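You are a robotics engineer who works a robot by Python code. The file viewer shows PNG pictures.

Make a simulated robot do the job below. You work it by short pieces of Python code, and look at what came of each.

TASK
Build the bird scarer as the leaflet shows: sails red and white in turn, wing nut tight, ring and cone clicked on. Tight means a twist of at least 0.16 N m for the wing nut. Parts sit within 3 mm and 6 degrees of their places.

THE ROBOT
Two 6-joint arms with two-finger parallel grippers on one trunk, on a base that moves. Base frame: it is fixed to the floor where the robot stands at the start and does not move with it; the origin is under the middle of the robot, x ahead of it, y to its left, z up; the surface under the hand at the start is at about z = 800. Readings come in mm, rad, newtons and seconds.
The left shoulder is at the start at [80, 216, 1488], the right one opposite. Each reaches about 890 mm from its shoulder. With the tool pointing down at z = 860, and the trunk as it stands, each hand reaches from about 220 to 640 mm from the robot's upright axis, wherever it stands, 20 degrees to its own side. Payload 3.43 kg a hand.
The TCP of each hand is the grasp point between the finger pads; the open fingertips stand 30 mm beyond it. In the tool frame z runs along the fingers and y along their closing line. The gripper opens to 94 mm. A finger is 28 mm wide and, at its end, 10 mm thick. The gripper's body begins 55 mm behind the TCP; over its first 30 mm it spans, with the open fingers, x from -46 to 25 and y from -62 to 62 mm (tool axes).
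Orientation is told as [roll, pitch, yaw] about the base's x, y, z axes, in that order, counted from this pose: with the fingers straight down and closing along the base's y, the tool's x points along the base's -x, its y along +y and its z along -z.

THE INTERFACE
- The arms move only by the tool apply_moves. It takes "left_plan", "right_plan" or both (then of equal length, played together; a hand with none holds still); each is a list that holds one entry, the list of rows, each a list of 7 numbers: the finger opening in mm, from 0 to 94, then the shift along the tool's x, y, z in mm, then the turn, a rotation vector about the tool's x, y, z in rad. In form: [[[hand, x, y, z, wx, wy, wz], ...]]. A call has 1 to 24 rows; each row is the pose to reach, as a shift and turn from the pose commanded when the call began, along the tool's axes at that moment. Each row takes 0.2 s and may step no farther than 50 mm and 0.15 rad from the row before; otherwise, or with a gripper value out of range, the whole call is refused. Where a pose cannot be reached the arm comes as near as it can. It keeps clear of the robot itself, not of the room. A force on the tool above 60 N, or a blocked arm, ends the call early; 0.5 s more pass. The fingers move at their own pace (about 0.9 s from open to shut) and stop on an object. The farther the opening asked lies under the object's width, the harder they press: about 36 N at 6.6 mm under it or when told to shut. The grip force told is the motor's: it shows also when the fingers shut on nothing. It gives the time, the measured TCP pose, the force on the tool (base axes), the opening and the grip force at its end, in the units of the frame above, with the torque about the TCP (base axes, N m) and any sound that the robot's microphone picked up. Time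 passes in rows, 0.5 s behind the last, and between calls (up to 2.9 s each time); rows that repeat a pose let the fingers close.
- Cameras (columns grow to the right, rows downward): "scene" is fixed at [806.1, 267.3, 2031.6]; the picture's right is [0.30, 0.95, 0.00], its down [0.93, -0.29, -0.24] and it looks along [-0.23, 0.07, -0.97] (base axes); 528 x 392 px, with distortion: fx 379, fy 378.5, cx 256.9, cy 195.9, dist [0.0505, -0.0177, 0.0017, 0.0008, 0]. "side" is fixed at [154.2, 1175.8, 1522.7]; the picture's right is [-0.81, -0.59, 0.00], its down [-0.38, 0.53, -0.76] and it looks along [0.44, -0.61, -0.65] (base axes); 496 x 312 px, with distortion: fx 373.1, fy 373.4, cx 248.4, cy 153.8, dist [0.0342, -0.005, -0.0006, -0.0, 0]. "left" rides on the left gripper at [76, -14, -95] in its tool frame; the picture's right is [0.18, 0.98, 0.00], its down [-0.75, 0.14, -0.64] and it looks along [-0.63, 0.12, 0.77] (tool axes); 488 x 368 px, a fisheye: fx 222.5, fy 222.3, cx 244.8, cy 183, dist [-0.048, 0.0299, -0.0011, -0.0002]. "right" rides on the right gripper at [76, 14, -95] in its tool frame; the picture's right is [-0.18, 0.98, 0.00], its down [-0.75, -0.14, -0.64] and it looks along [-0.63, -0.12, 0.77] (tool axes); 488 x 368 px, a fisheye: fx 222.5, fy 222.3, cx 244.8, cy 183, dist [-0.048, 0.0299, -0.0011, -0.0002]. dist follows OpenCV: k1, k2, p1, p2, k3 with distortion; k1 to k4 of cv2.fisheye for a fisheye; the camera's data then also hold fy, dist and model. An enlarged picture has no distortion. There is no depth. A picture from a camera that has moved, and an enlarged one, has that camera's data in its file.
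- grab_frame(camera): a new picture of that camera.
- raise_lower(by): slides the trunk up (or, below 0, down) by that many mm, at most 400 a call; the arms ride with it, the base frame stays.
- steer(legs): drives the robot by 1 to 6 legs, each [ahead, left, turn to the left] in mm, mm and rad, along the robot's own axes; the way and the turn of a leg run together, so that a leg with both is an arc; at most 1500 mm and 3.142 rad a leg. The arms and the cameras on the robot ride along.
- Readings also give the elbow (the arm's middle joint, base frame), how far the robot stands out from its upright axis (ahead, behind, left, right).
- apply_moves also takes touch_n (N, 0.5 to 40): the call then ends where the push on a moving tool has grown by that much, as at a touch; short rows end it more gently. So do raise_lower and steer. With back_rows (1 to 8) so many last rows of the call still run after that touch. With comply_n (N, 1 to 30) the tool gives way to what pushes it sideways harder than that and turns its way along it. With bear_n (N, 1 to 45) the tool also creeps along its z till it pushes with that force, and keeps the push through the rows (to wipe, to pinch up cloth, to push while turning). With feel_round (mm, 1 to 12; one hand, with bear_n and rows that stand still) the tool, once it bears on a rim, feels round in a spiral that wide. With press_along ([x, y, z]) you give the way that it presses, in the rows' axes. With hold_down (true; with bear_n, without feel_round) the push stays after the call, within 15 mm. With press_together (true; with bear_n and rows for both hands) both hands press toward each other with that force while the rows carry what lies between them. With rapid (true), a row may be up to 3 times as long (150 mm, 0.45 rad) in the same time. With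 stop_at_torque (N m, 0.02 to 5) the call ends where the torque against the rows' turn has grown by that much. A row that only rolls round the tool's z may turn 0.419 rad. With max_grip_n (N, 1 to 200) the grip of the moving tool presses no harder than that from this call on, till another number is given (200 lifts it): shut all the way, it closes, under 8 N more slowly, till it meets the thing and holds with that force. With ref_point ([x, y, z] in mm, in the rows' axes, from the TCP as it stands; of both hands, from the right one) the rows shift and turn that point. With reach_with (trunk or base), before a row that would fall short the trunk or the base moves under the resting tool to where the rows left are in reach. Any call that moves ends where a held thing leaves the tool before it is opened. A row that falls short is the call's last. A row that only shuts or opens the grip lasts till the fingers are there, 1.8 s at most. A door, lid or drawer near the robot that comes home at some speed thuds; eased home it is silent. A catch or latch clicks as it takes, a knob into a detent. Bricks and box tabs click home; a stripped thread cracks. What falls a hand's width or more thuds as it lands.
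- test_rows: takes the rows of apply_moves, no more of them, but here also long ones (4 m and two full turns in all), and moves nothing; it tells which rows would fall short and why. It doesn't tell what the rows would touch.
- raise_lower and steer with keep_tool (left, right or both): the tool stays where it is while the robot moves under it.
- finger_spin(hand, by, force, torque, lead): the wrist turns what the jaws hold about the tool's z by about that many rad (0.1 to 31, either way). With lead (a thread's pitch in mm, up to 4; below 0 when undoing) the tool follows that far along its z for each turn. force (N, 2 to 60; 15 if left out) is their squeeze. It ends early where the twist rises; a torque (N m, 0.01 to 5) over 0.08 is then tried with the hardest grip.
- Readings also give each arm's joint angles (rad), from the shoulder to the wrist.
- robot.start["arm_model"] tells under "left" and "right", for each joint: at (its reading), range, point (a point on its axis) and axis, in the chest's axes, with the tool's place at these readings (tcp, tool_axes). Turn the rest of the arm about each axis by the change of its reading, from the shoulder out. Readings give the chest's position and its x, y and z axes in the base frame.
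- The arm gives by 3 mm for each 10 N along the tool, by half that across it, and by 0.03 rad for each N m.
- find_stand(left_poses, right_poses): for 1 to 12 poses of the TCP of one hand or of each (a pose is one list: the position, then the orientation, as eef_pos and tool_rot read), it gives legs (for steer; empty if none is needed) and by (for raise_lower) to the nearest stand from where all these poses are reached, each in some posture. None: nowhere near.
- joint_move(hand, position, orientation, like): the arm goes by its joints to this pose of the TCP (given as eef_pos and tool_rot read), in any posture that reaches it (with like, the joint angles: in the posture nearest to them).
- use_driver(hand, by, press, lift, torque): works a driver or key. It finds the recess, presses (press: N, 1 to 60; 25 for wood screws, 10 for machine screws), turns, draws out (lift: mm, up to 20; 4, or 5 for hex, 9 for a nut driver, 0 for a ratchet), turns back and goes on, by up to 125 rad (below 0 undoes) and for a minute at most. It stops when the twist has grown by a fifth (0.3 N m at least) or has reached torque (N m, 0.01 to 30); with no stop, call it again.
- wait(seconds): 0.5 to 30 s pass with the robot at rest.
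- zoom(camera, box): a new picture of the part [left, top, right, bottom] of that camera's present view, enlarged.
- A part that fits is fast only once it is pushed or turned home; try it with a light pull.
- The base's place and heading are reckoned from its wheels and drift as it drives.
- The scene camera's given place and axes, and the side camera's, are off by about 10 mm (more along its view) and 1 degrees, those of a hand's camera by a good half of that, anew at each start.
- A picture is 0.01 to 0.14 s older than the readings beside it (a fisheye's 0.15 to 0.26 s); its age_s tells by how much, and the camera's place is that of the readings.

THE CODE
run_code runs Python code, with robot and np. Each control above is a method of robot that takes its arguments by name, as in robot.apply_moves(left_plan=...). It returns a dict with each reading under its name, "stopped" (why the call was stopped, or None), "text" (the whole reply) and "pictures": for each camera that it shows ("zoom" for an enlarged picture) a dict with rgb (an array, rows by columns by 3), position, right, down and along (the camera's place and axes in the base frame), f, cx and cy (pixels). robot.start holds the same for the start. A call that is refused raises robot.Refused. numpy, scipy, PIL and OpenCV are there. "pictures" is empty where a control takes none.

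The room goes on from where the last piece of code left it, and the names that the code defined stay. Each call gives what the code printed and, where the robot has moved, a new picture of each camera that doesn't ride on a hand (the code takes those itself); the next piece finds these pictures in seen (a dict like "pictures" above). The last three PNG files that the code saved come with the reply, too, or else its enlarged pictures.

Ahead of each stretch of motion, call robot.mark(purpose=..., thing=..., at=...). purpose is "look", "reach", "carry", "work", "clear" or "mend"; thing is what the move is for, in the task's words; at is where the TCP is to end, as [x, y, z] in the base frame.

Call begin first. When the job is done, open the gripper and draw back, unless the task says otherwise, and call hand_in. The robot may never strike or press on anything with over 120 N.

Request:
begin()

```text
The code runs in /workdir/runs/start0.
time_s: 0.0
left_eef_pos: [272.8, 278.4, 1024.9]
left_tool_rot: [-0.001, 0.0, 0.001]
left_wrist_force: [-0.5, -0.4, -0.4]
left_ft_torque: [-0.02, 0.0, -0.01]
left_finger_gap: 94.1
left_gripper_force: 0.1
left_joint angles: [0.314, -0.391, 0.0, 2.367, 0.0, -1.976, -0.314]
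left_elbow: [-20.7, 185.2, 1139.6]
right_eef_pos: [536.3, 47.0, 1024.9]
right_tool_rot: [0.001, 0.0, -0.001]
right_wrist_force: [-0.4, 0.1, -0.1]
right_ft_torque: [0.01, -0.01, 0.01]
right_finger_gap: 94.0
right_gripper_force: 0.1
right_joint angles: [-0.522, 0.51, 0.0, 1.302, 0.0, -1.813, 0.522]
right_elbow: [262.3, -113.2, 1190.1]
trunk travel left (down, up): [-819.0, 21.0]
robot x, y, heading: [-1.6, 0.8, -0.001]
stands out: [588.0, 332.0, 340.0, 311.0]
chest position: [1.2, 0.1, 1488.3]
chest axes: [[1.0, 0.0, -0.0002], [0.0, 1.0, -0.0001], [0.0002, 0.0001, 1.0]]
at 0 s; pictures: scene, side
```

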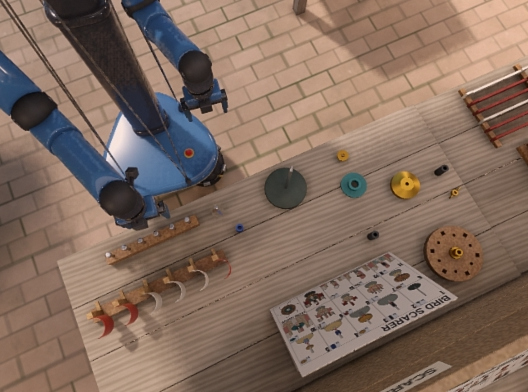

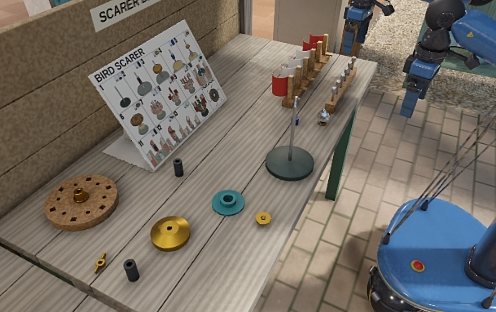

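```python
from PIL import Image
import cv2, json
def save(p,name,scale=1):
    im=Image.fromarray(p['rgb'])
    if scale!=1: im=im.resize((int(im.width*scale),int(im.height*scale)),Image.LANCZOS)
    im.save(name)
print(robot.start.keys())
print(robot.start['arm_model'])
r=robot.zoom(camera='side',box=[85,15,230,170])
print(r.keys()); p=r['pictures']['zoom']; print({k:v for k,v in p.items() if k!='rgb'}, p['rgb'].shape)
save(p,'a.png')
r=robot.zoom(camera='scene',box=[268,248,462,380])
p=r['pictures']['zoom']; print(p['rgb'].shape)
Image.fromarray(p['rgb'][::-1,::-1]).save('b.png')
```

```text
dict_keys(['stopped', 'text', 'time_s', 'left_eef_pos', 'left_tool_rot', 'left_wrist_force', 'left_ft_torque', 'left_finger_gap', 'left_gripper_force', 'left_joint angles', 'left_elbow', 'right_eef_pos', 'right_tool_rot', 'right_wrist_force', 'right_ft_torque', 'right_finger_gap', 'right_gripper_force', 'right_joint angles', 'right_elbow', 'trunk travel left (down, up)', 'robot x, y, heading', 'stands out', 'chest position', 'chest axes', 'pictures', 'arm_model'])
{'left': {'at': [0.31364, -0.39026, 0.0, 2.36667, -0.00052, -1.97606, -0.31416], 'range': [[-1.8675, 1.8675], [-1.15192, 2.16421], [0.0, 0.0], [0.03491, 2.56563], [-2.86234, 2.86234], [-2.00713, 2.00713], [-3.00197, 3.00197]], 'point': [[79.7, 215.5, 102.1], [79.7, 215.5, 0.2], [40.4, 202.8, -100.3], [-18.8, 183.6, -349.0], [83.9, 216.9, -342.9], [272.6, 278.1, -257.7], [272.7, 278.1, -327.7]], 'axis': [[-0.0002, -0.0001, 1.0], [0.3085, -0.9512, 0.0], [0.0, 0.0, 0.0], [0.3085, -0.9512, 0.0], [-0.874, -0.2835, -0.3947], [0.3087, -0.9512, -0.0005], [-0.0003, -0.0006, 1.0]], 'slides': [False, False, False, False, False, False, False], 'tcp': [272.7, 278.2, -462.7], 'tool_axes': [[-1.0, 0.0004, -0.0003], [0.0004, 1.0, 0.0006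], [0.0003, 0.0006, -1.0]]}, 'right': {'at': [-0.52255, 0.51033, 0.0, 1.30254, -0.00017, -1.8127, 0.52238], 'range': [[-1.8675, 1.8675], [-1.15192, 2.16421], [0.0, 0.0], [0.03491, 2.56563], [-2.86234, 2.86234], [-2.00713, 2.00713], [-3.00197, 3.00197]], 'point': [[79.7, -215.7, 102.1], [79.7, -215.7, 0.2], [125.8, -189.2, -94.7], [261.2, -111.3, -297.9], [354.4, -57.6, -309.5], [536.0, 47.0, -257.7], [536.1, 47.0, -327.7]], 'axis': [[0.0002, 0.0001, -1.0], [0.499, -0.8666, 0.0], [0.0, 0.0, 0.0], [0.499, -0.8666, 0.0], [0.8413, 0.4845, 0.2398], [0.499, -0.8666, 0.0001], [0.0003, 0.0, -1.0]], 'slides': [False, False, False, False, False, False, False], 'tcp': [536.1, 47.0, -462.7], 'tool_axes': [[-1.0, 0.0, -0.0003], [0.0, 1.0, 0.0], [0.0003, 0.0, -1.0]]}}
dict_keys(['stopped', 'text', '2.02 times; it has an f, cx and cy of its own', 'pictures'])
{'position': array([ 154.2, 1175.8, 1522.7]), 'right': array([-0.8095, -0.5872,  0.    ]), 'down': array([-0.3837,  0.5289, -0.757 ]), 'along': array([ 0.4445, -0.6128, -0.6534]), 'f': 754.1, 'cx': 430.5, 'cy': 278.8, 'age_s': 0.108} (312, 496, 3)
(393, 528, 3)
at 0 s; pictures: a.png, b.png
```

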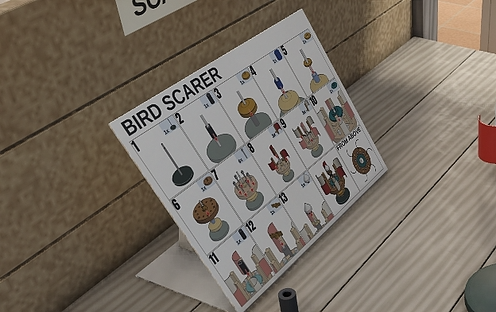

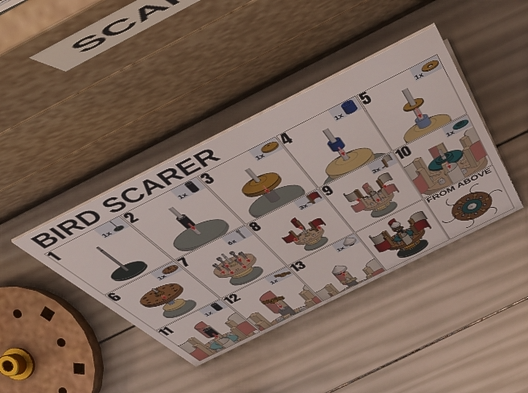

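```python
def zoom(cam,box):
    r=robot.zoom(camera=cam,box=[float(b) for b in box]); return r['pictures']['zoom']
def ray(p,u,v):
    u=float(u);v=float(v)
    if 'dist' in p and p.get('dist') is not None:
        K=np.array([[p['f'],0,p['cx']],[0,p.get('fy',p['f']),p['cy']],[0,0,1.]])
        if 'fish' in str(p.get('model')):
            x,y=cv2.fisheye.undistortPoints(np.array([[[u,v]]]),K,np.array(p['dist'],float))[0,0]
        else:
            x,y=cv2.undistortPoints(np.array([[[u,v]]]),K,np.array(p['dist'],float))[0,0]
    else:
        x=(u-p['cx'])/p['f']; y=(v-p['cy'])/p['f']
    d=x*np.array(p['right'])+y*np.array(p['down'])+np.array(p['along'])
    return np.array(p['position'],float), d/np.linalg.norm(d)
def proj(p,P):
    P=np.atleast_2d(np.array(P,float))-np.array(p['position'])
    c=np.stack([P@np.array(p['right']),P@np.array(p['down']),P@np.array(p['along'])],-1)
    if 'dist' in p and p.get('dist') is not None:
        K=np.array([[p['f'],0,p['cx']],[0,p.get('fy',p['f']),p['cy']],[0,0,1.]])
        if 'fish' in str(p.get('model')):
            r=np.hypot(c[:,0],c[:,1]); th=np.arctan2(r,c[:,2]); k=p['dist']
            td=th*(1+k[0]*th**2+k[1]*th**4+k[2]*th**6+k[3]*th**8)
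            s=td/np.maximum(r,1e-9)
            return np.stack([K[0,0]*c[:,0]*s+K[0,2],K[1,1]*c[:,1]*s+K[1,2]],-1)
        return cv2.projectPoints(c,np.zeros(3),np.zeros(3),K,np.array(p['dist'],float))[0][:,0]
    return np.stack([p['f']*c[:,0]/c[:,2]+p['cx'],p['f']*c[:,1]/c[:,2]+p['cy']],-1)
def onz(p,u,v,z):
    o,d=ray(p,u,v); return o+d*(z-o[2])/d[2]
def tri(*obs):
    A=np.zeros((3,3));b=np.zeros(3);rs=[]
    for p,u,v in obs:
        o,d=ray(p,u,v); M=np.eye(3)-np.outer(d,d); A+=M;b+=M@o; rs.append((o,M))
    X=np.linalg.solve(A,b); return X,[float(np.linalg.norm(M@(X-o))) for o,M in rs]
np.set_printoptions(precision=1,suppress=True)
S=robot.start['pictures']['scene']; D=robot.start['pictures']['side']
print({k:v for k,v in S.items() if k!='rgb'})
# leaflet corners
cs={'TL':((457,298),(93,74)),'TR':((299,375),(186,20)),'BR':((270,309),(227,99)),'BL':((389,252),(153,169))}
C={}
for k,(a,b) in cs.items():
    C[k],e=tri((S,*a),(D,*b)); print(k,C[k],e)
```

```text
{'position': array([ 806.1,  267.3, 2031.6]), 'right': array([0.3, 1. , 0. ]), 'down': array([ 0.9, -0.3, -0.2]), 'along': array([-0.2,  0.1, -1. ]), 'f': 379.0, 'cx': 256.9, 'cy': 195.9, 'fy': 378.5, 'dist': array([ 0.1, -0. ,  0. ,  0. ,  0. ]), 'model': 'radial', 'age_s': 0.125}
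TL [ 966.2  724.3 1060.2] [3.410402027531417, 3.4104020275311777]
TR [1027.5  308.3 1050.7] [6.647481485206595, 6.647481485206583]
BR [881.1 292.5 796.2] [6.916739526619648, 6.916739526619701]
BL [822.8 708.1 800. ] [2.7596347632257623, 2.7596347632256926]
at 0 s; pictures: none, as the robot has not moved
```

```python
np.set_printoptions(precision=3,suppress=True)
def ortho(cam,base,O,U,V,W,H,res,tile=None):
    # O + U*x + V*y, x in [0,W], y in [0,H] mm ; res px/mm
    xs,ys=np.meshgrid(np.arange(int(W*res))/res,np.arange(int(H*res))/res)
    P=O+xs[...,None]*U+ys[...,None]*V
    uv=proj(base,P.reshape(-1,3))
    h,w=base['rgb'].shape[:2]
    tw,th=w/6,h/6
    out=np.zeros((P.shape[0]*P.shape[1],3));ws=np.zeros(len(out))
    u0,v0=uv.min(0);u1,v1=uv.max(0)
    for a in np.arange(u0-5,u1,tw*0.8):
        for b in np.arange(v0-5,v1,th*0.8):
            a_=min(max(a,0),w-tw);b_=min(max(b,0),h-th)
            if not ((uv[:,0]>a_)&(uv[:,0]<a_+tw)&(uv[:,1]>b_)&(uv[:,1]<b_+th)).any(): continue
            z=zoom(cam,[a_,b_,a_+tw,b_+th])
            q=proj(z,P.reshape(-1,3)).astype(np.float32)
            wt=np.clip(np.minimum(np.minimum(q[:,0],w-1-q[:,0]),np.minimum(q[:,1],h-1-q[:,1]))-1,0,30)
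            im=cv2.remap(z['rgb'],q[:,0].reshape(xs.shape),q[:,1].reshape(xs.shape),cv2.INTER_CUBIC)
            out+=im.reshape(-1,3)*wt[:,None]; ws+=wt
    return (out/np.maximum(ws,1e-6)[:,None]).reshape(*xs.shape,3).clip(0,255).astype(np.uint8)
def leaf(cam,base,px):
    n=np.cross(C['TR']-C['TL'],C['BL']-C['TL']);n/=np.linalg.norm(n)
    Q=[]
    for u,v in px:
        o,d=ray(base,u,v); Q.append(o+d*((C['TL']-o)@n)/(d@n))
    U=(Q[1]-Q[0]);W=np.linalg.norm(U);U/=W;V=Q[3]-Q[0];H=np.linalg.norm(V);V/=H
    return ortho(cam,base,Q[0],U,V,W,H,4)
L1=leaf('scene',S,[cs[k][0] for k in ['TL','TR','BR','BL']])
L2=leaf('side',D,[cs[k][1] for k in ['TL','TR','BR','BL']])
Image.fromarray(L1).save('a.png');Image.fromarray(L2).save('b.png')
```

```text
at 0 s; pictures: a.png, b.png
```

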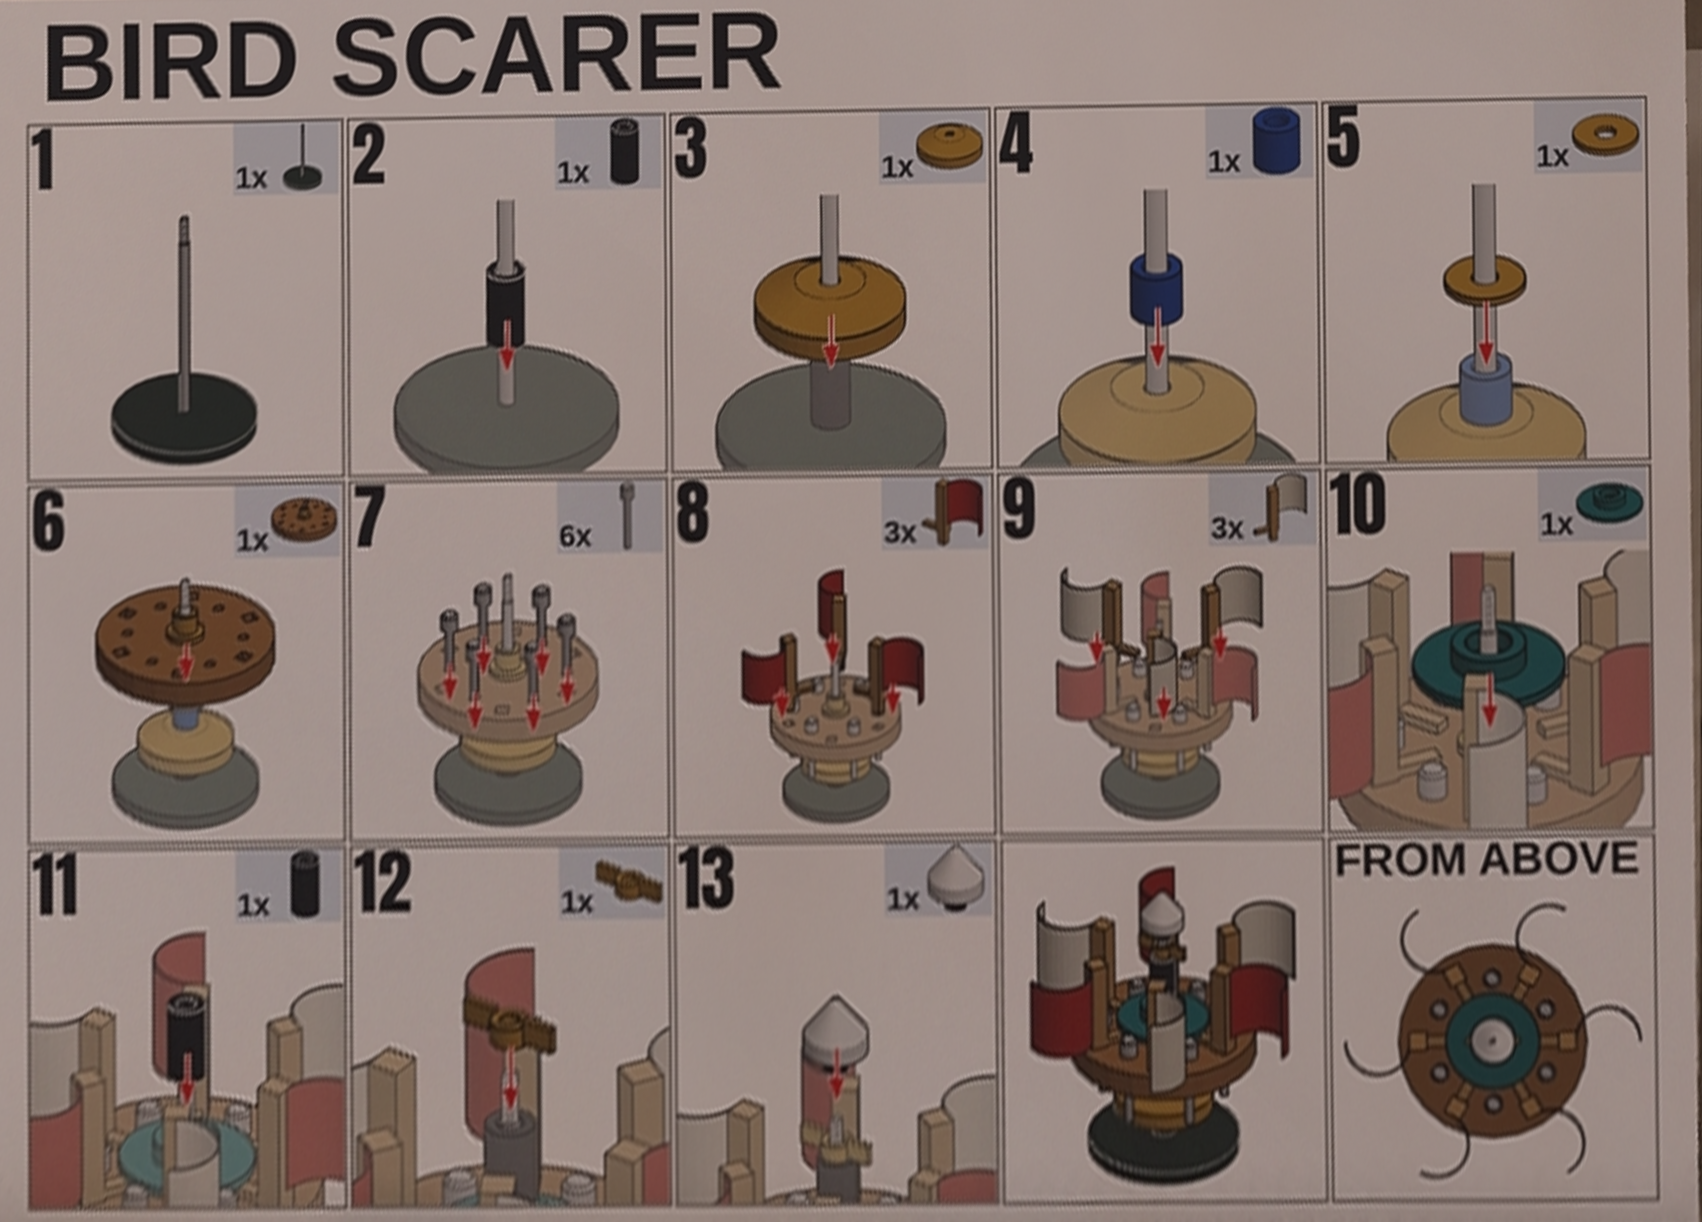

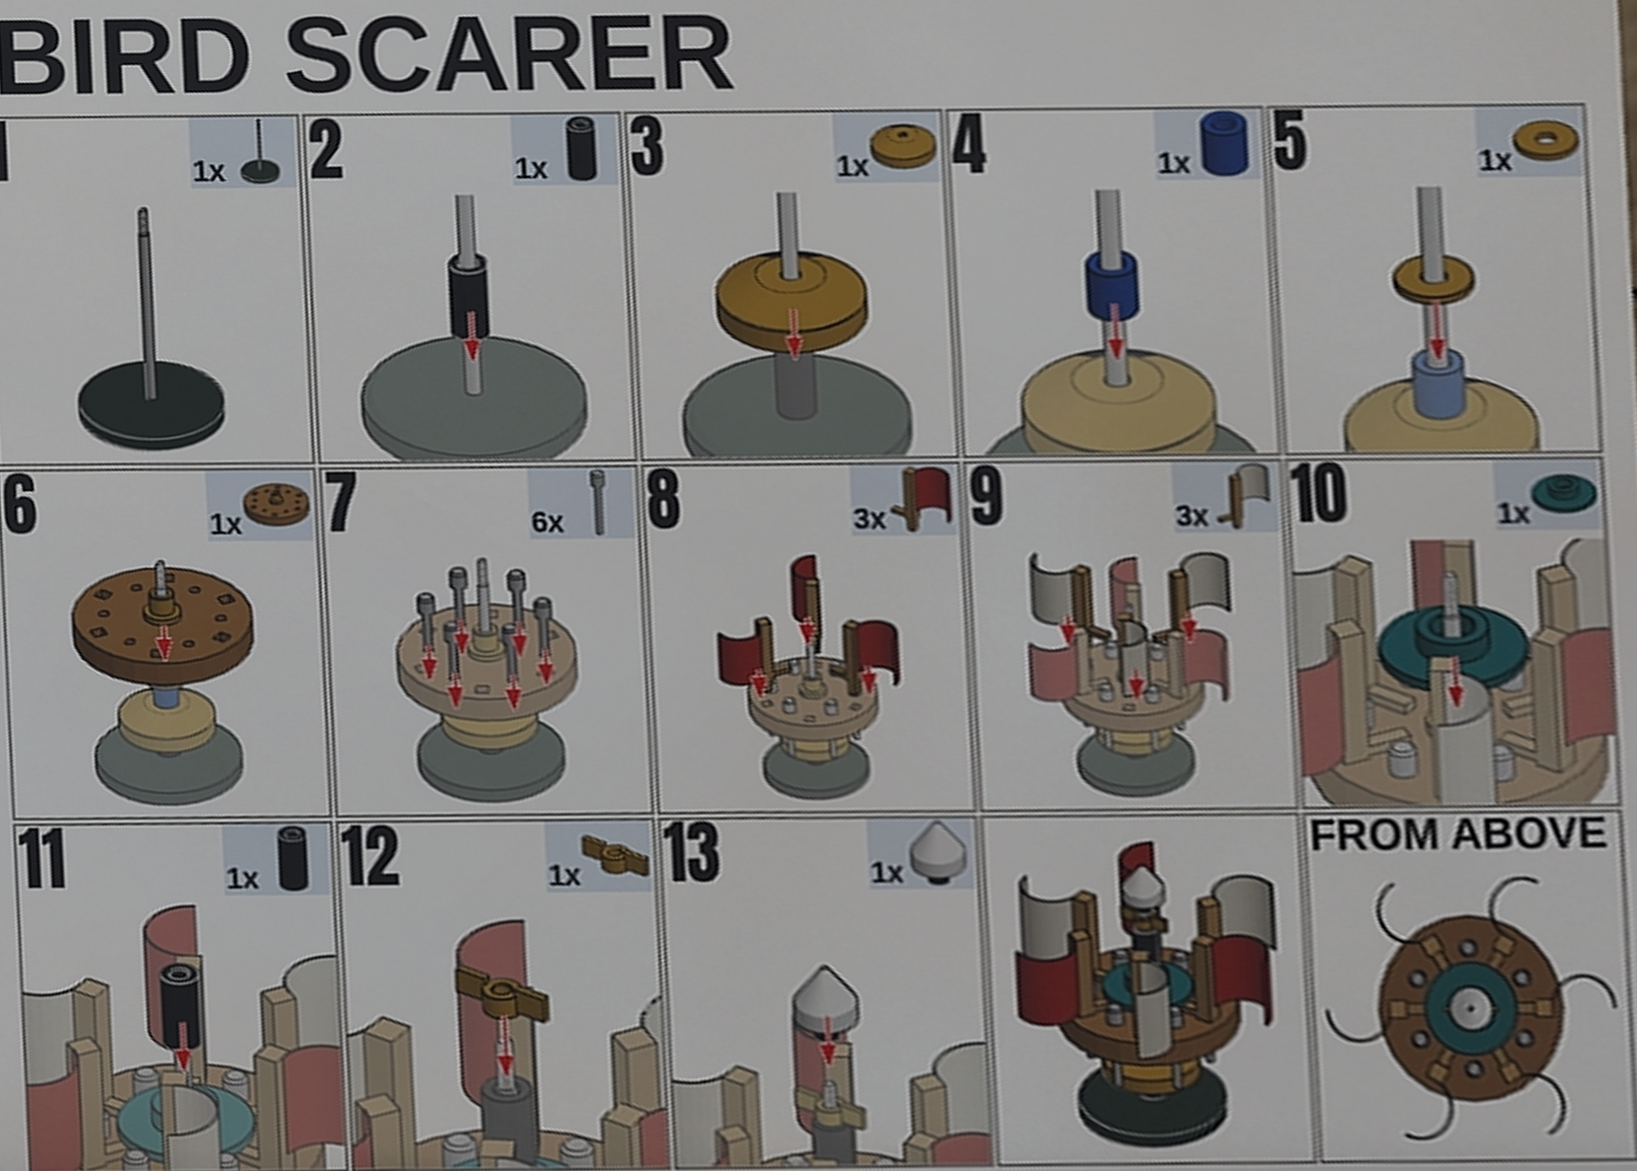

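```python
def mosaic(cam,base,box,sc=6):
    # virtual undistorted camera at sc x
    l,t,r_,b_=box
    h,w=base['rgb'].shape[:2]
    V={k:base[k] for k in ['position','right','down','along']}
    V['f']=base['f']*sc; V['cx']=(base['cx']-l)*sc; V['cy']=(base['cy']-t)*sc
    W,H=int((r_-l)*sc),int((b_-t)*sc)
    xs,ys=np.meshgrid(np.arange(W),np.arange(H))
    R=np.array([base['right'],base['down'],base['along']])
    d=np.stack([(xs-V['cx'])/V['f'],(ys-V['cy'])/V['f'],np.ones(xs.shape)],-1).reshape(-1,3)
    P=np.array(base['position'])+1000*d@np.linalg.inv(R).T
    idx=np.random.choice(len(P),20000); uv=proj(base,P[idx])
    tw,th=w/6,h/6
    out=np.zeros((len(P),3));ws=np.zeros(len(out))
    u0,v0=uv.min(0);u1,v1=uv.max(0)
    for a in np.arange(u0-5,u1,tw*0.8):
        for b in np.arange(v0-5,v1,th*0.8):
            a_=min(max(a,0),w-tw);b2=min(max(b,0),h-th)
            z=zoom(cam,[a_,b2,a_+tw,b2+th])
            q=proj(z,P).astype(np.float32)
            wt=np.clip(np.minimum(np.minimum(q[:,0],w-1-q[:,0]),np.minimum(q[:,1],h-1-q[:,1]))-1,0,30)
            im=cv2.remap(z['rgb'],q[:,0].reshape(xs.shape),q[:,1].reshape(xs.shape),cv2.INTER_CUBIC)
            out+=im.reshape(-1,3)*wt[:,None]; ws+=wt
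    V['rgb']=(out/np.maximum(ws,1e-6)[:,None]).reshape(H,W,3).clip(0,255).astype(np.uint8)
    return V
def gam(im,g=0.7): return (255*(im/255.)**g).astype(np.uint8)
S1=mosaic('scene',S,[255,135,495,295]); S2=mosaic('scene',S,[70,190,260,350])
D1=mosaic('side',D,[30,85,330,295])
Image.fromarray(gam(S1['rgb'])).save('a.png');Image.fromarray(gam(S2['rgb'])).save('b.png');Image.fromarray(gam(D1['rgb'])).save('c.png')
```

```text
at 0 s; pictures: a.png, b.png, c.png
```

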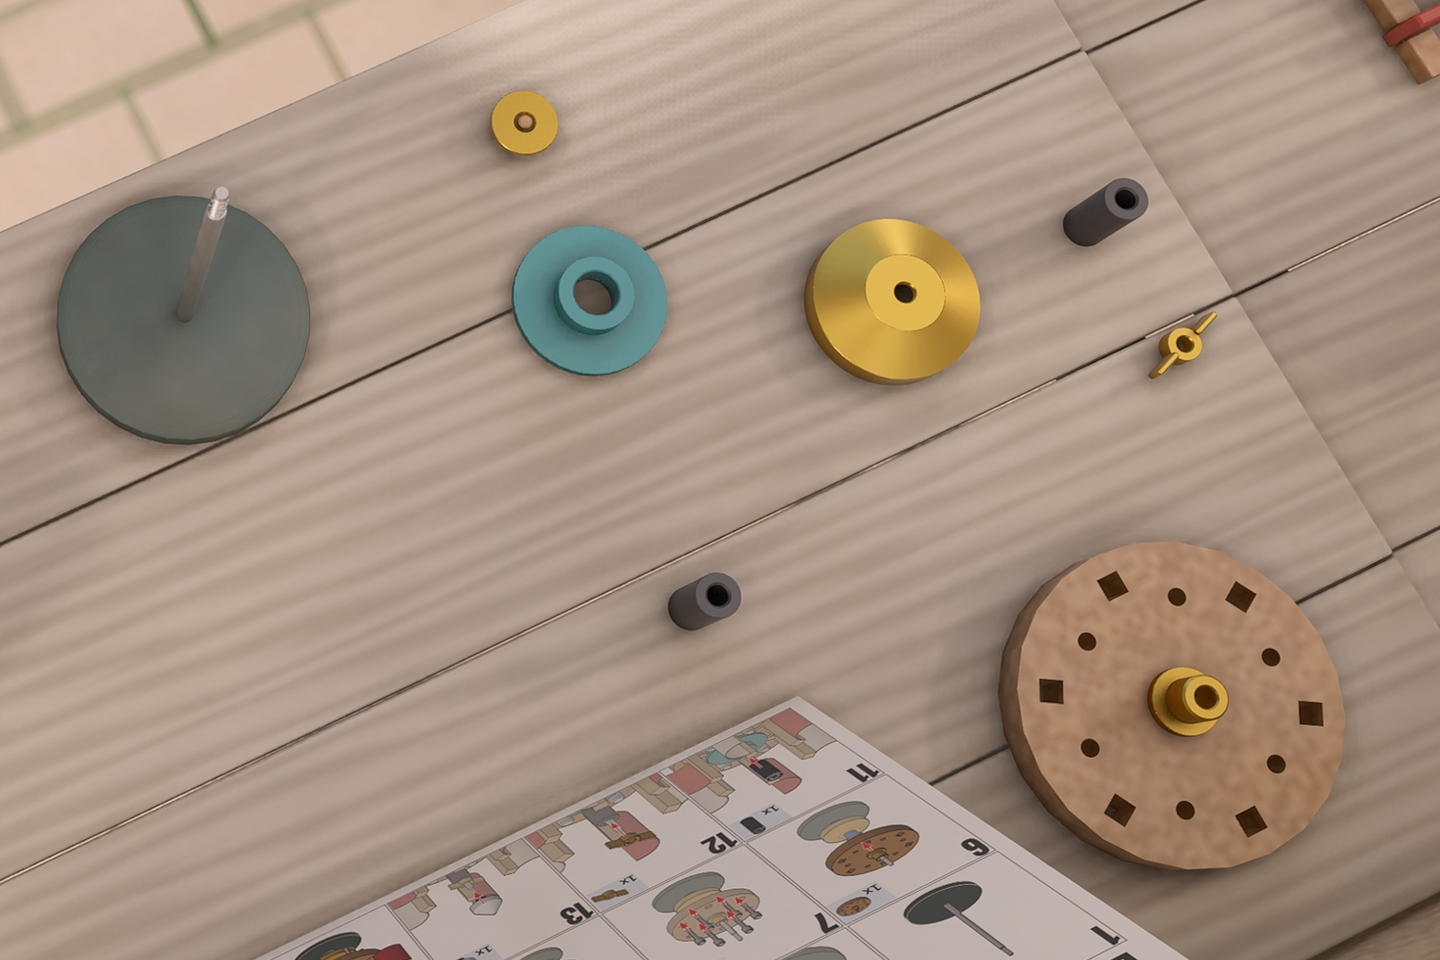

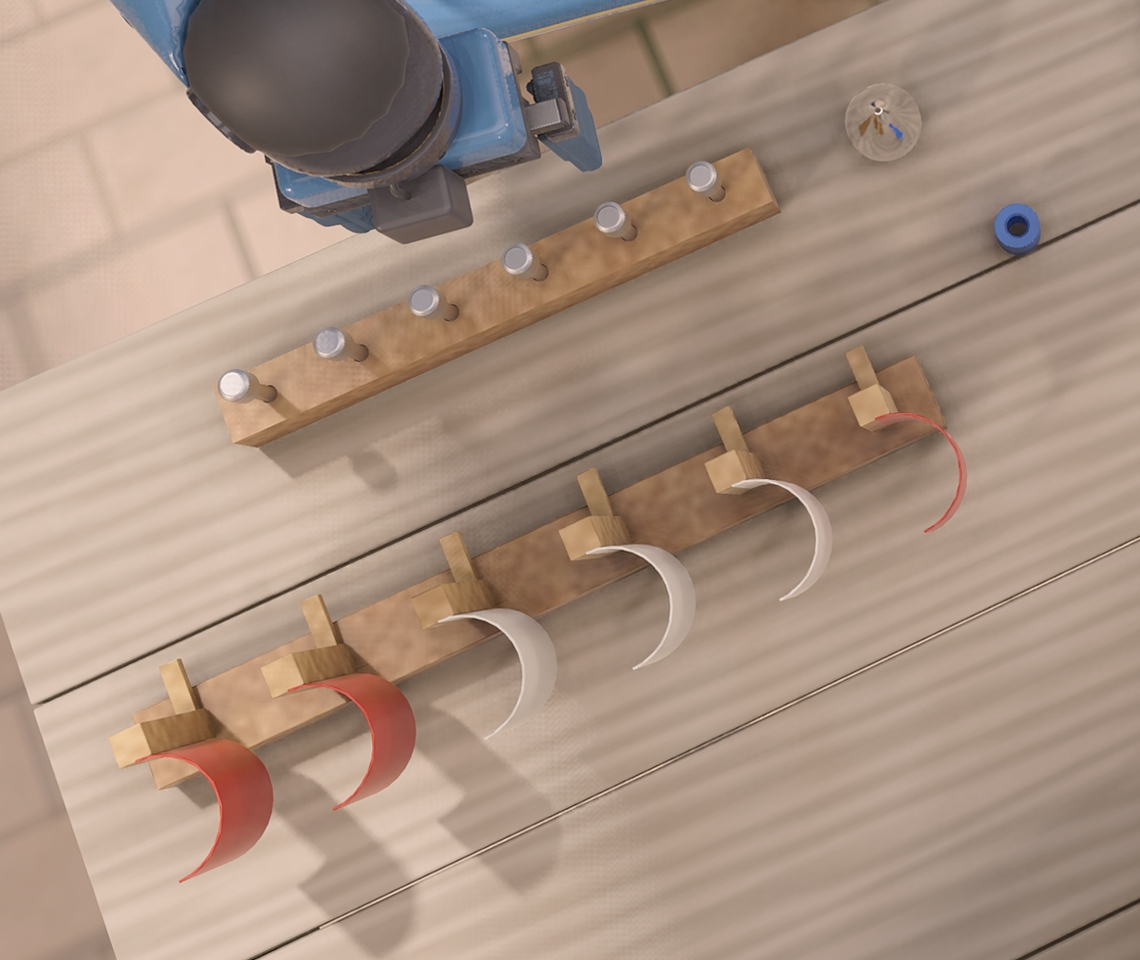

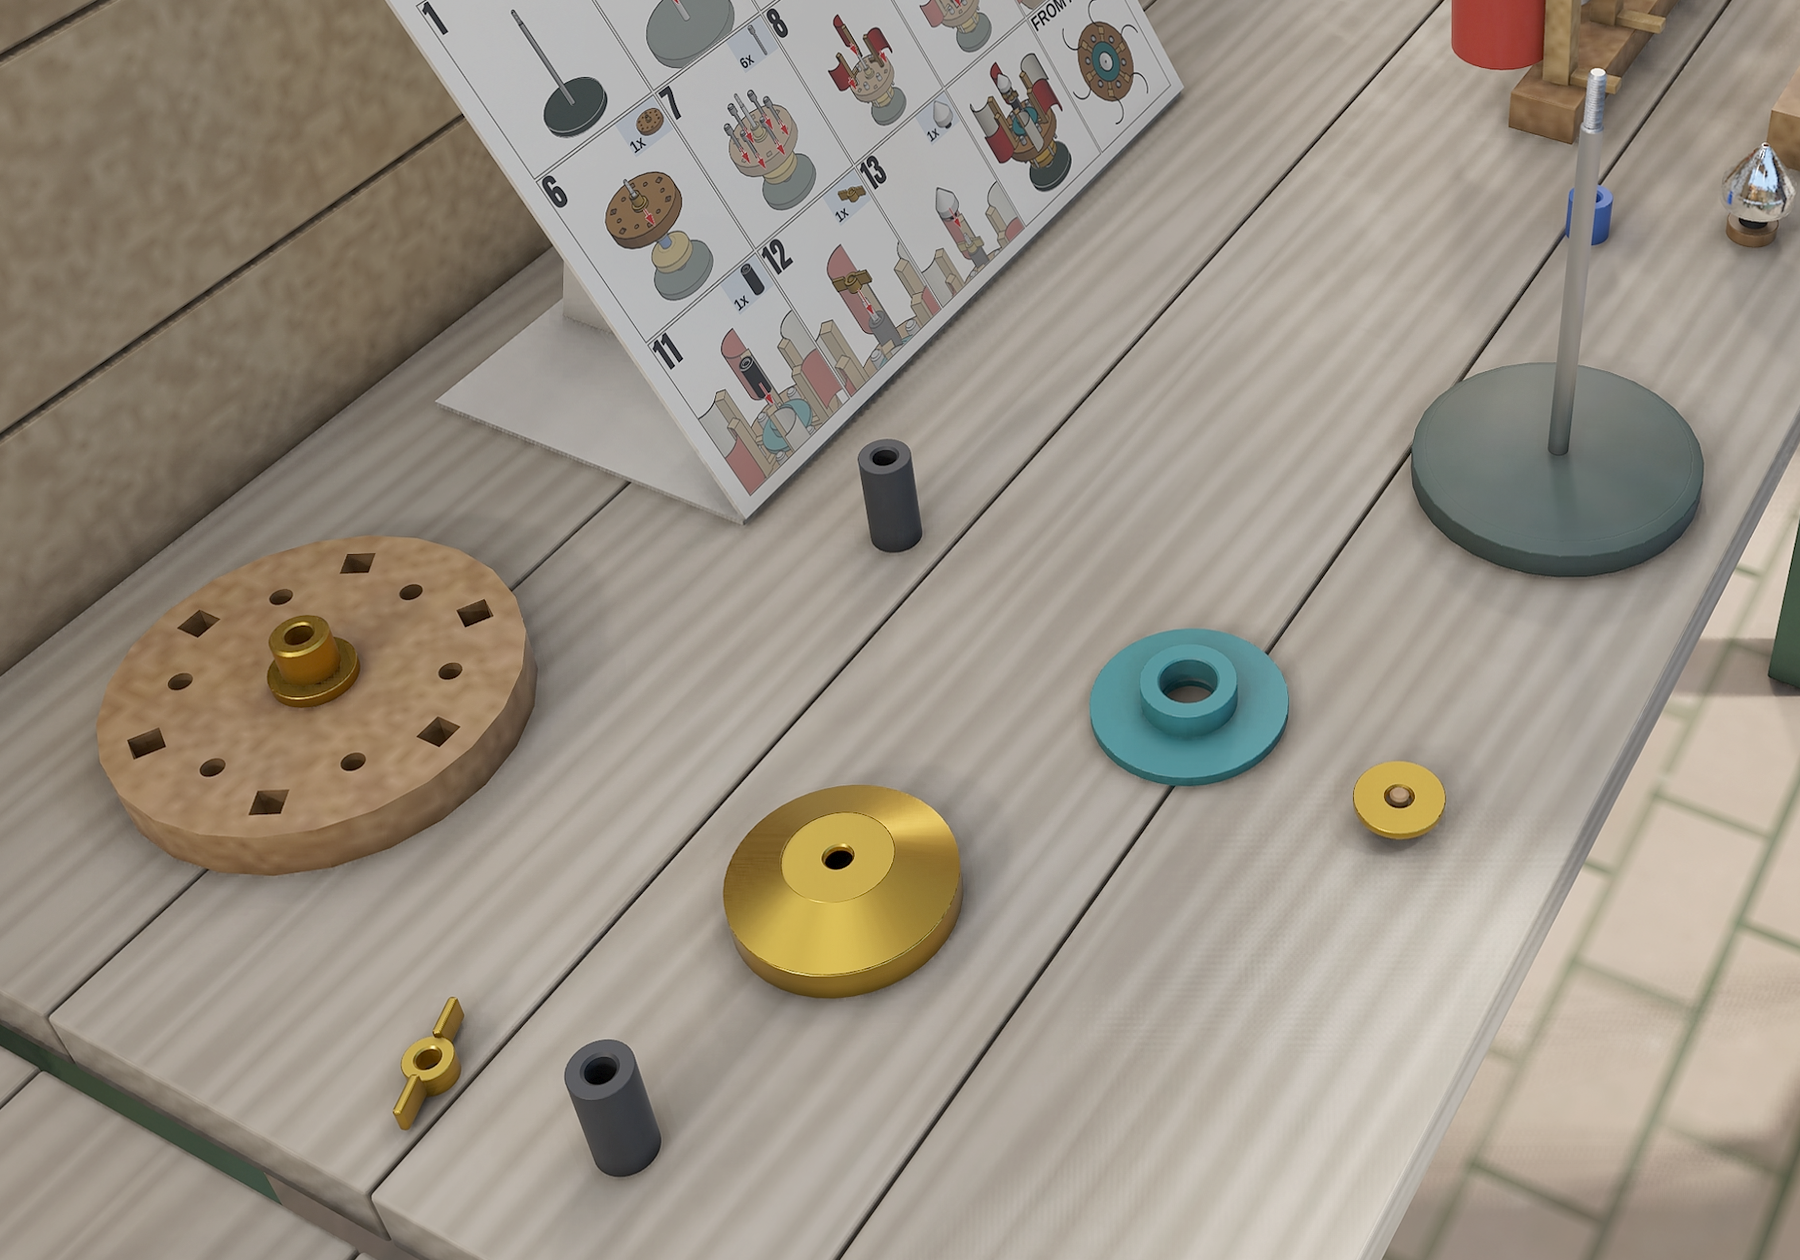

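```python
D2=mosaic('side',D,[262,0,450,135])
Image.fromarray(gam(D2['rgb'])).save('a.png')
def grab(cam):
    return robot.grab_frame(camera=cam)['pictures'][cam]
HL0=grab('left');HR0=grab('right')
print({k:v for k,v in HL0.items() if k!='rgb'})
save(HL0,'b.png',2);save(HR0,'c.png',2)
```

```text
{'position': array([ 197.6,  264.4, 1121.6]), 'right': array([-0.184,  0.983, -0.   ]), 'down': array([0.753, 0.141, 0.642]), 'along': array([ 0.631,  0.118, -0.766]), 'f': 222.5, 'cx': 244.8, 'cy': 183.0, 'fy': 222.3, 'dist': array([-0.048,  0.03 , -0.001, -0.   ]), 'model': 'fisheye', 'age_s': 0.17}
at 0 s; pictures: a.png, b.png, c.png
```

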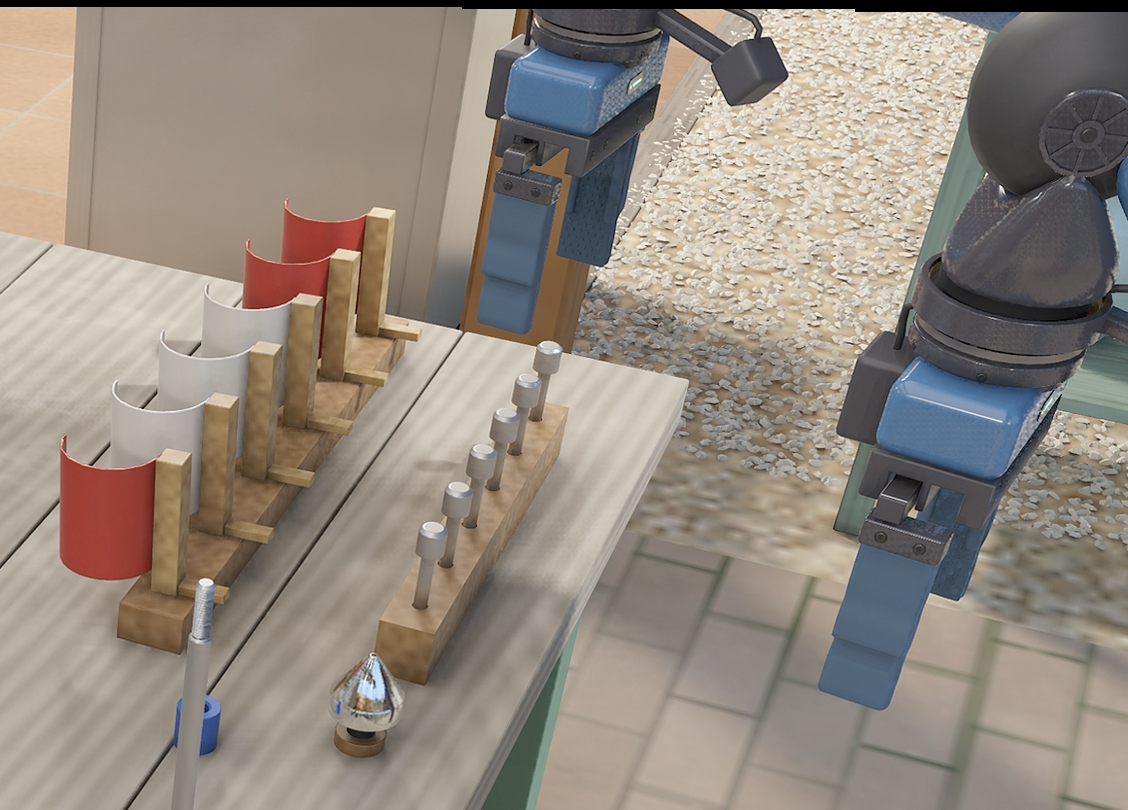

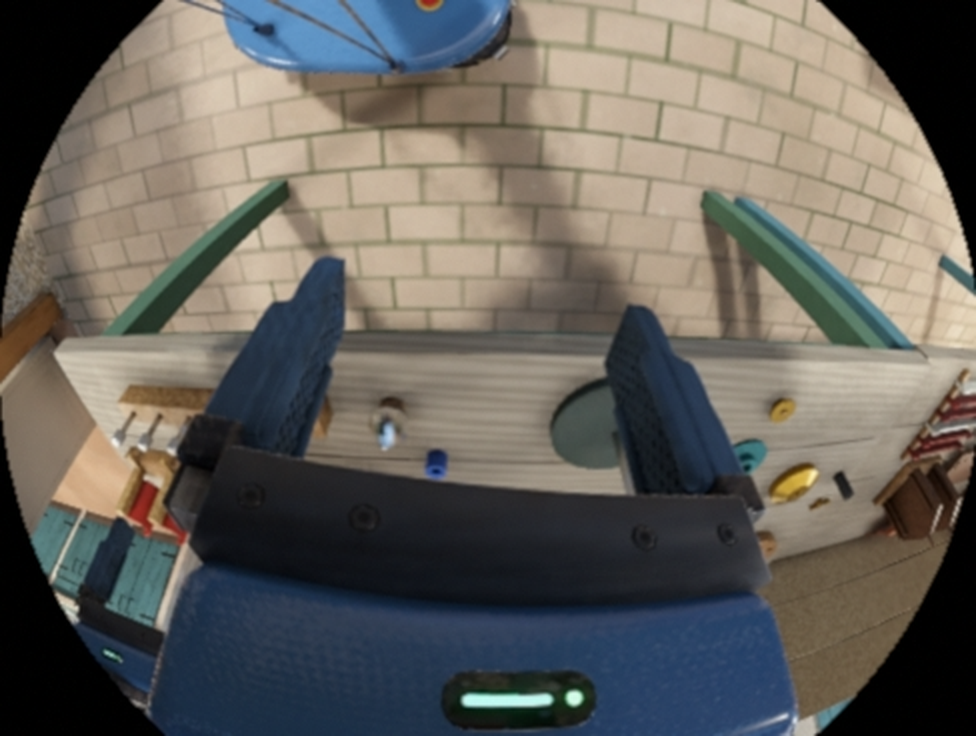

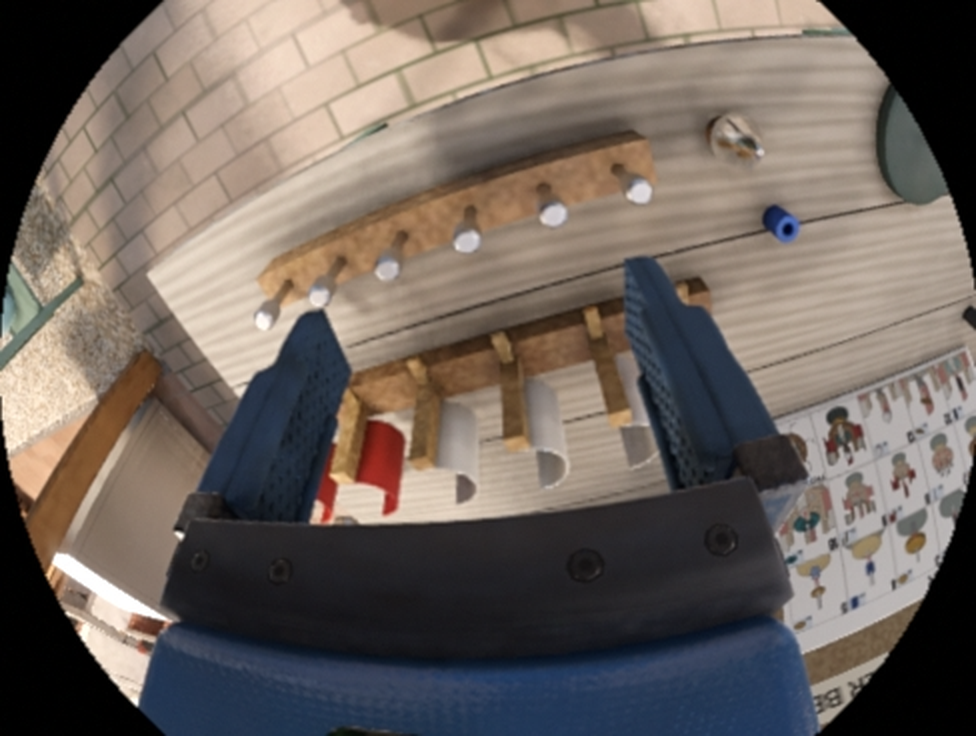

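```python
np.set_printoptions(precision=1,suppress=True)
obs={
'rodtop':[(S1,221,192),(D1,1598,72)],
'rodbase':[(S1,185,315),(D1,1558,450)],
'washer':[(S1,525,121),(D1,1399,795)],
'ring':[(S1,596,293),(D1,1189,680)],
'bell':[(S1,905,292),(D1,838,857)],
'spA':[(S1,1125,199),(D1,600,1069)],
'spB':[(S1,718,595),(D1,885,457)],
'nut':[(S1,1185,344),(D1,428,1057)],
'boss':[(S1,1206,697),(D1,299,635)],
'leafBL':[(S1,797,698),(D1,746,519)],
'tab1':[(S1,1237,297),(D1,374,1195)],
'tab2':[(S1,1391,552),(D1,52,1015)],
'cone':[(S2,879,109),(D2,373,654)],
'blue':[(S2,1017,226),(D2,198,707)],
'pin0':[(S2,701,177),(D2,432,529)],
'pin1':[(S2,609,217),(D2,458,488)],
'pin2':[(S2,516,259),(D2,482,451)],
'pin3':[(S2,424,300),(D2,505,414)],
'pin4':[(S2,329,343),(D2,527,380)],
'pin5':[(S2,234,385),(D2,548,346)],
'sail0':[(S2,870,408),(D2,174,457)],
'sail1':[(S2,727,472),(D2,222,400)],
'sail2':[(S2,580,539),(D2,266,348)],
'sail3':[(S2,433,607),(D2,307,300)],
'sail4':[(S2,282,676),(D2,346,255)],
'sail5':[(S2,129,746),(D2,381,214)],
'tip0':[(S2,925,531),(D2,65,435)],
'tip5':[(S2,180,881),(D2,287,199)],
}
for k,o in obs.items():
    X,e=tri(*o); print(k,X,round(e[0],1))
for u,v in [(1112,585),(1240,596),(1311,713),(1251,821),(1120,809),(1051,691),(1177,597),(1271,657),(1276,764),(1186,810),(1090,748),(1087,641)]:
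    P=onz(S1,u,v,822); print(P,proj(D1,P))
```

```text
rodtop [ 522.5  460.  1023. ] 2.8
rodbase [524.5 458.6 810.7] 3.0
washer [470.7 677.9 808.7] 0.1
ring [578.1 679.8 810.3] 0.1
bell [628.6 839.8 817.6] 1.5
spA [617.6 965.1 837.9] 2.9
spB [757.7 673.3 839. ] 0.9
nut [700.  986.4 797.5] 2.3
boss [882.8 897.6 835.4] 0.2
leafBL [821.  709.5 792.5] 1.1
tab1 [ 680.8 1031.8  784. ] 4.7
tab2 [ 842.7 1055.3  783. ] 1.2
cone [537.3 222.5 852.9] 7.4
blue [612.1 274.2 816.5] 6.7
pin0 [552.  127.3 878.7] 9.0
pin1 [559.1  77.7 879.4] 10.0
pin2 [566.6  27.5 878.4] 10.9
pin3 [573.9 -21.3 879.3] 11.6
pin4 [581.5 -71.7 878.7] 12.5
pin5 [ 588.8 -120.9  879.8] 13.3
sail0 [691.2 179.2 900.4] 7.0
sail1 [701.6 105.  901.2] 8.6
sail2 [712.7  29.5 900.9] 10.2
sail3 [723.7 -45.2 900.8] 11.4
sail4 [ 734.6 -120.7  900.7] 12.7
sail5 [ 745.8 -196.1  900.1] 14.4
tip0 [756.5 189.1 897.4] 7.9
tip5 [ 812.2 -186.7  896.8] 14.3
[814.1 881.6 822. ] [[441.7 705.1]]
[839.9 944.5 822. ] [[272.6 771.7]]
[907.9 954.2 822. ] [[153.2 711.8]]
[949.8 900.4 822. ] [[208.9 594.4]]
[923.7 837.6 822. ] [[367.1 537.9]]
[856.4 827.8 822. ] [[481.4 588. ]]
[830.4 912.2 822. ] [[355.2 732.9]]
[874.6 946.6 822. ] [[217.2 736.3]]
[926.8 925.3 822. ] [[188.9 650.8]]
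[934.5 870.4 822. ] [[289.6 569.6]]
[890.  835.4 822. ] [[418.6 566.2]]
[837.7 856.7 822. ] [[454.5 645.3]]
at 0 s; pictures: none, as the robot has not moved
```

```python
import time
np.set_printoptions(precision=3,suppress=True)
z=zoom('right',[270,50,410,155]); print({k:v for k,v in z.items() if k!='rgb'}); save(z,'a.png')
z=zoom('right',[120,110,360,290]); print({k:v for k,v in z.items() if k!='rgb'}); save(z,'b.png')
z=zoom('left',[360,190,441,251]); print({k:v for k,v in z.items() if k!='rgb'}); save(z,'c.png')
print({k:v for k,v in HR0.items() if k!='rgb'})
print([m for m in dir(robot) if not m.startswith('_')])
```

```text
{'position': array([ 460.2,   60.4, 1120.3]), 'right': array([ 0.185,  0.983, -0.   ]), 'down': array([ 0.753, -0.141,  0.642]), 'along': array([ 0.631, -0.119, -0.767]), 'f': 474.4, 'cx': -54.4, 'cy': 492.5, 'age_s': 0.204}
{'position': array([ 460.2,   60.4, 1120.3]), 'right': array([ 0.185,  0.983, -0.   ]), 'down': array([ 0.753, -0.141,  0.642]), 'along': array([ 0.631, -0.119, -0.767]), 'f': 360.9, 'cx': 256.3, 'cy': 204.5, 'age_s': 0.204}
{'position': array([ 197.6,  264.4, 1121.6]), 'right': array([-0.184,  0.983, -0.   ]), 'down': array([0.753, 0.141, 0.642]), 'along': array([ 0.631,  0.118, -0.766]), 'f': 650.7, 'cx': -376.1, 'cy': 82.6, 'age_s': 0.17}
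{'position': array([ 460.2,   60.4, 1120.3]), 'right': array([ 0.185,  0.983, -0.   ]), 'down': array([ 0.753, -0.141,  0.642]), 'along': array([ 0.631, -0.119, -0.767]), 'f': 222.5, 'cx': 244.8, 'cy': 183.0, 'fy': 222.3, 'dist': array([-0.048,  0.03 , -0.001, -0.   ]), 'model': 'fisheye', 'age_s': 0.204}
['Refused', 'start']
at 0 s; pictures: a.png, b.png, c.png
```

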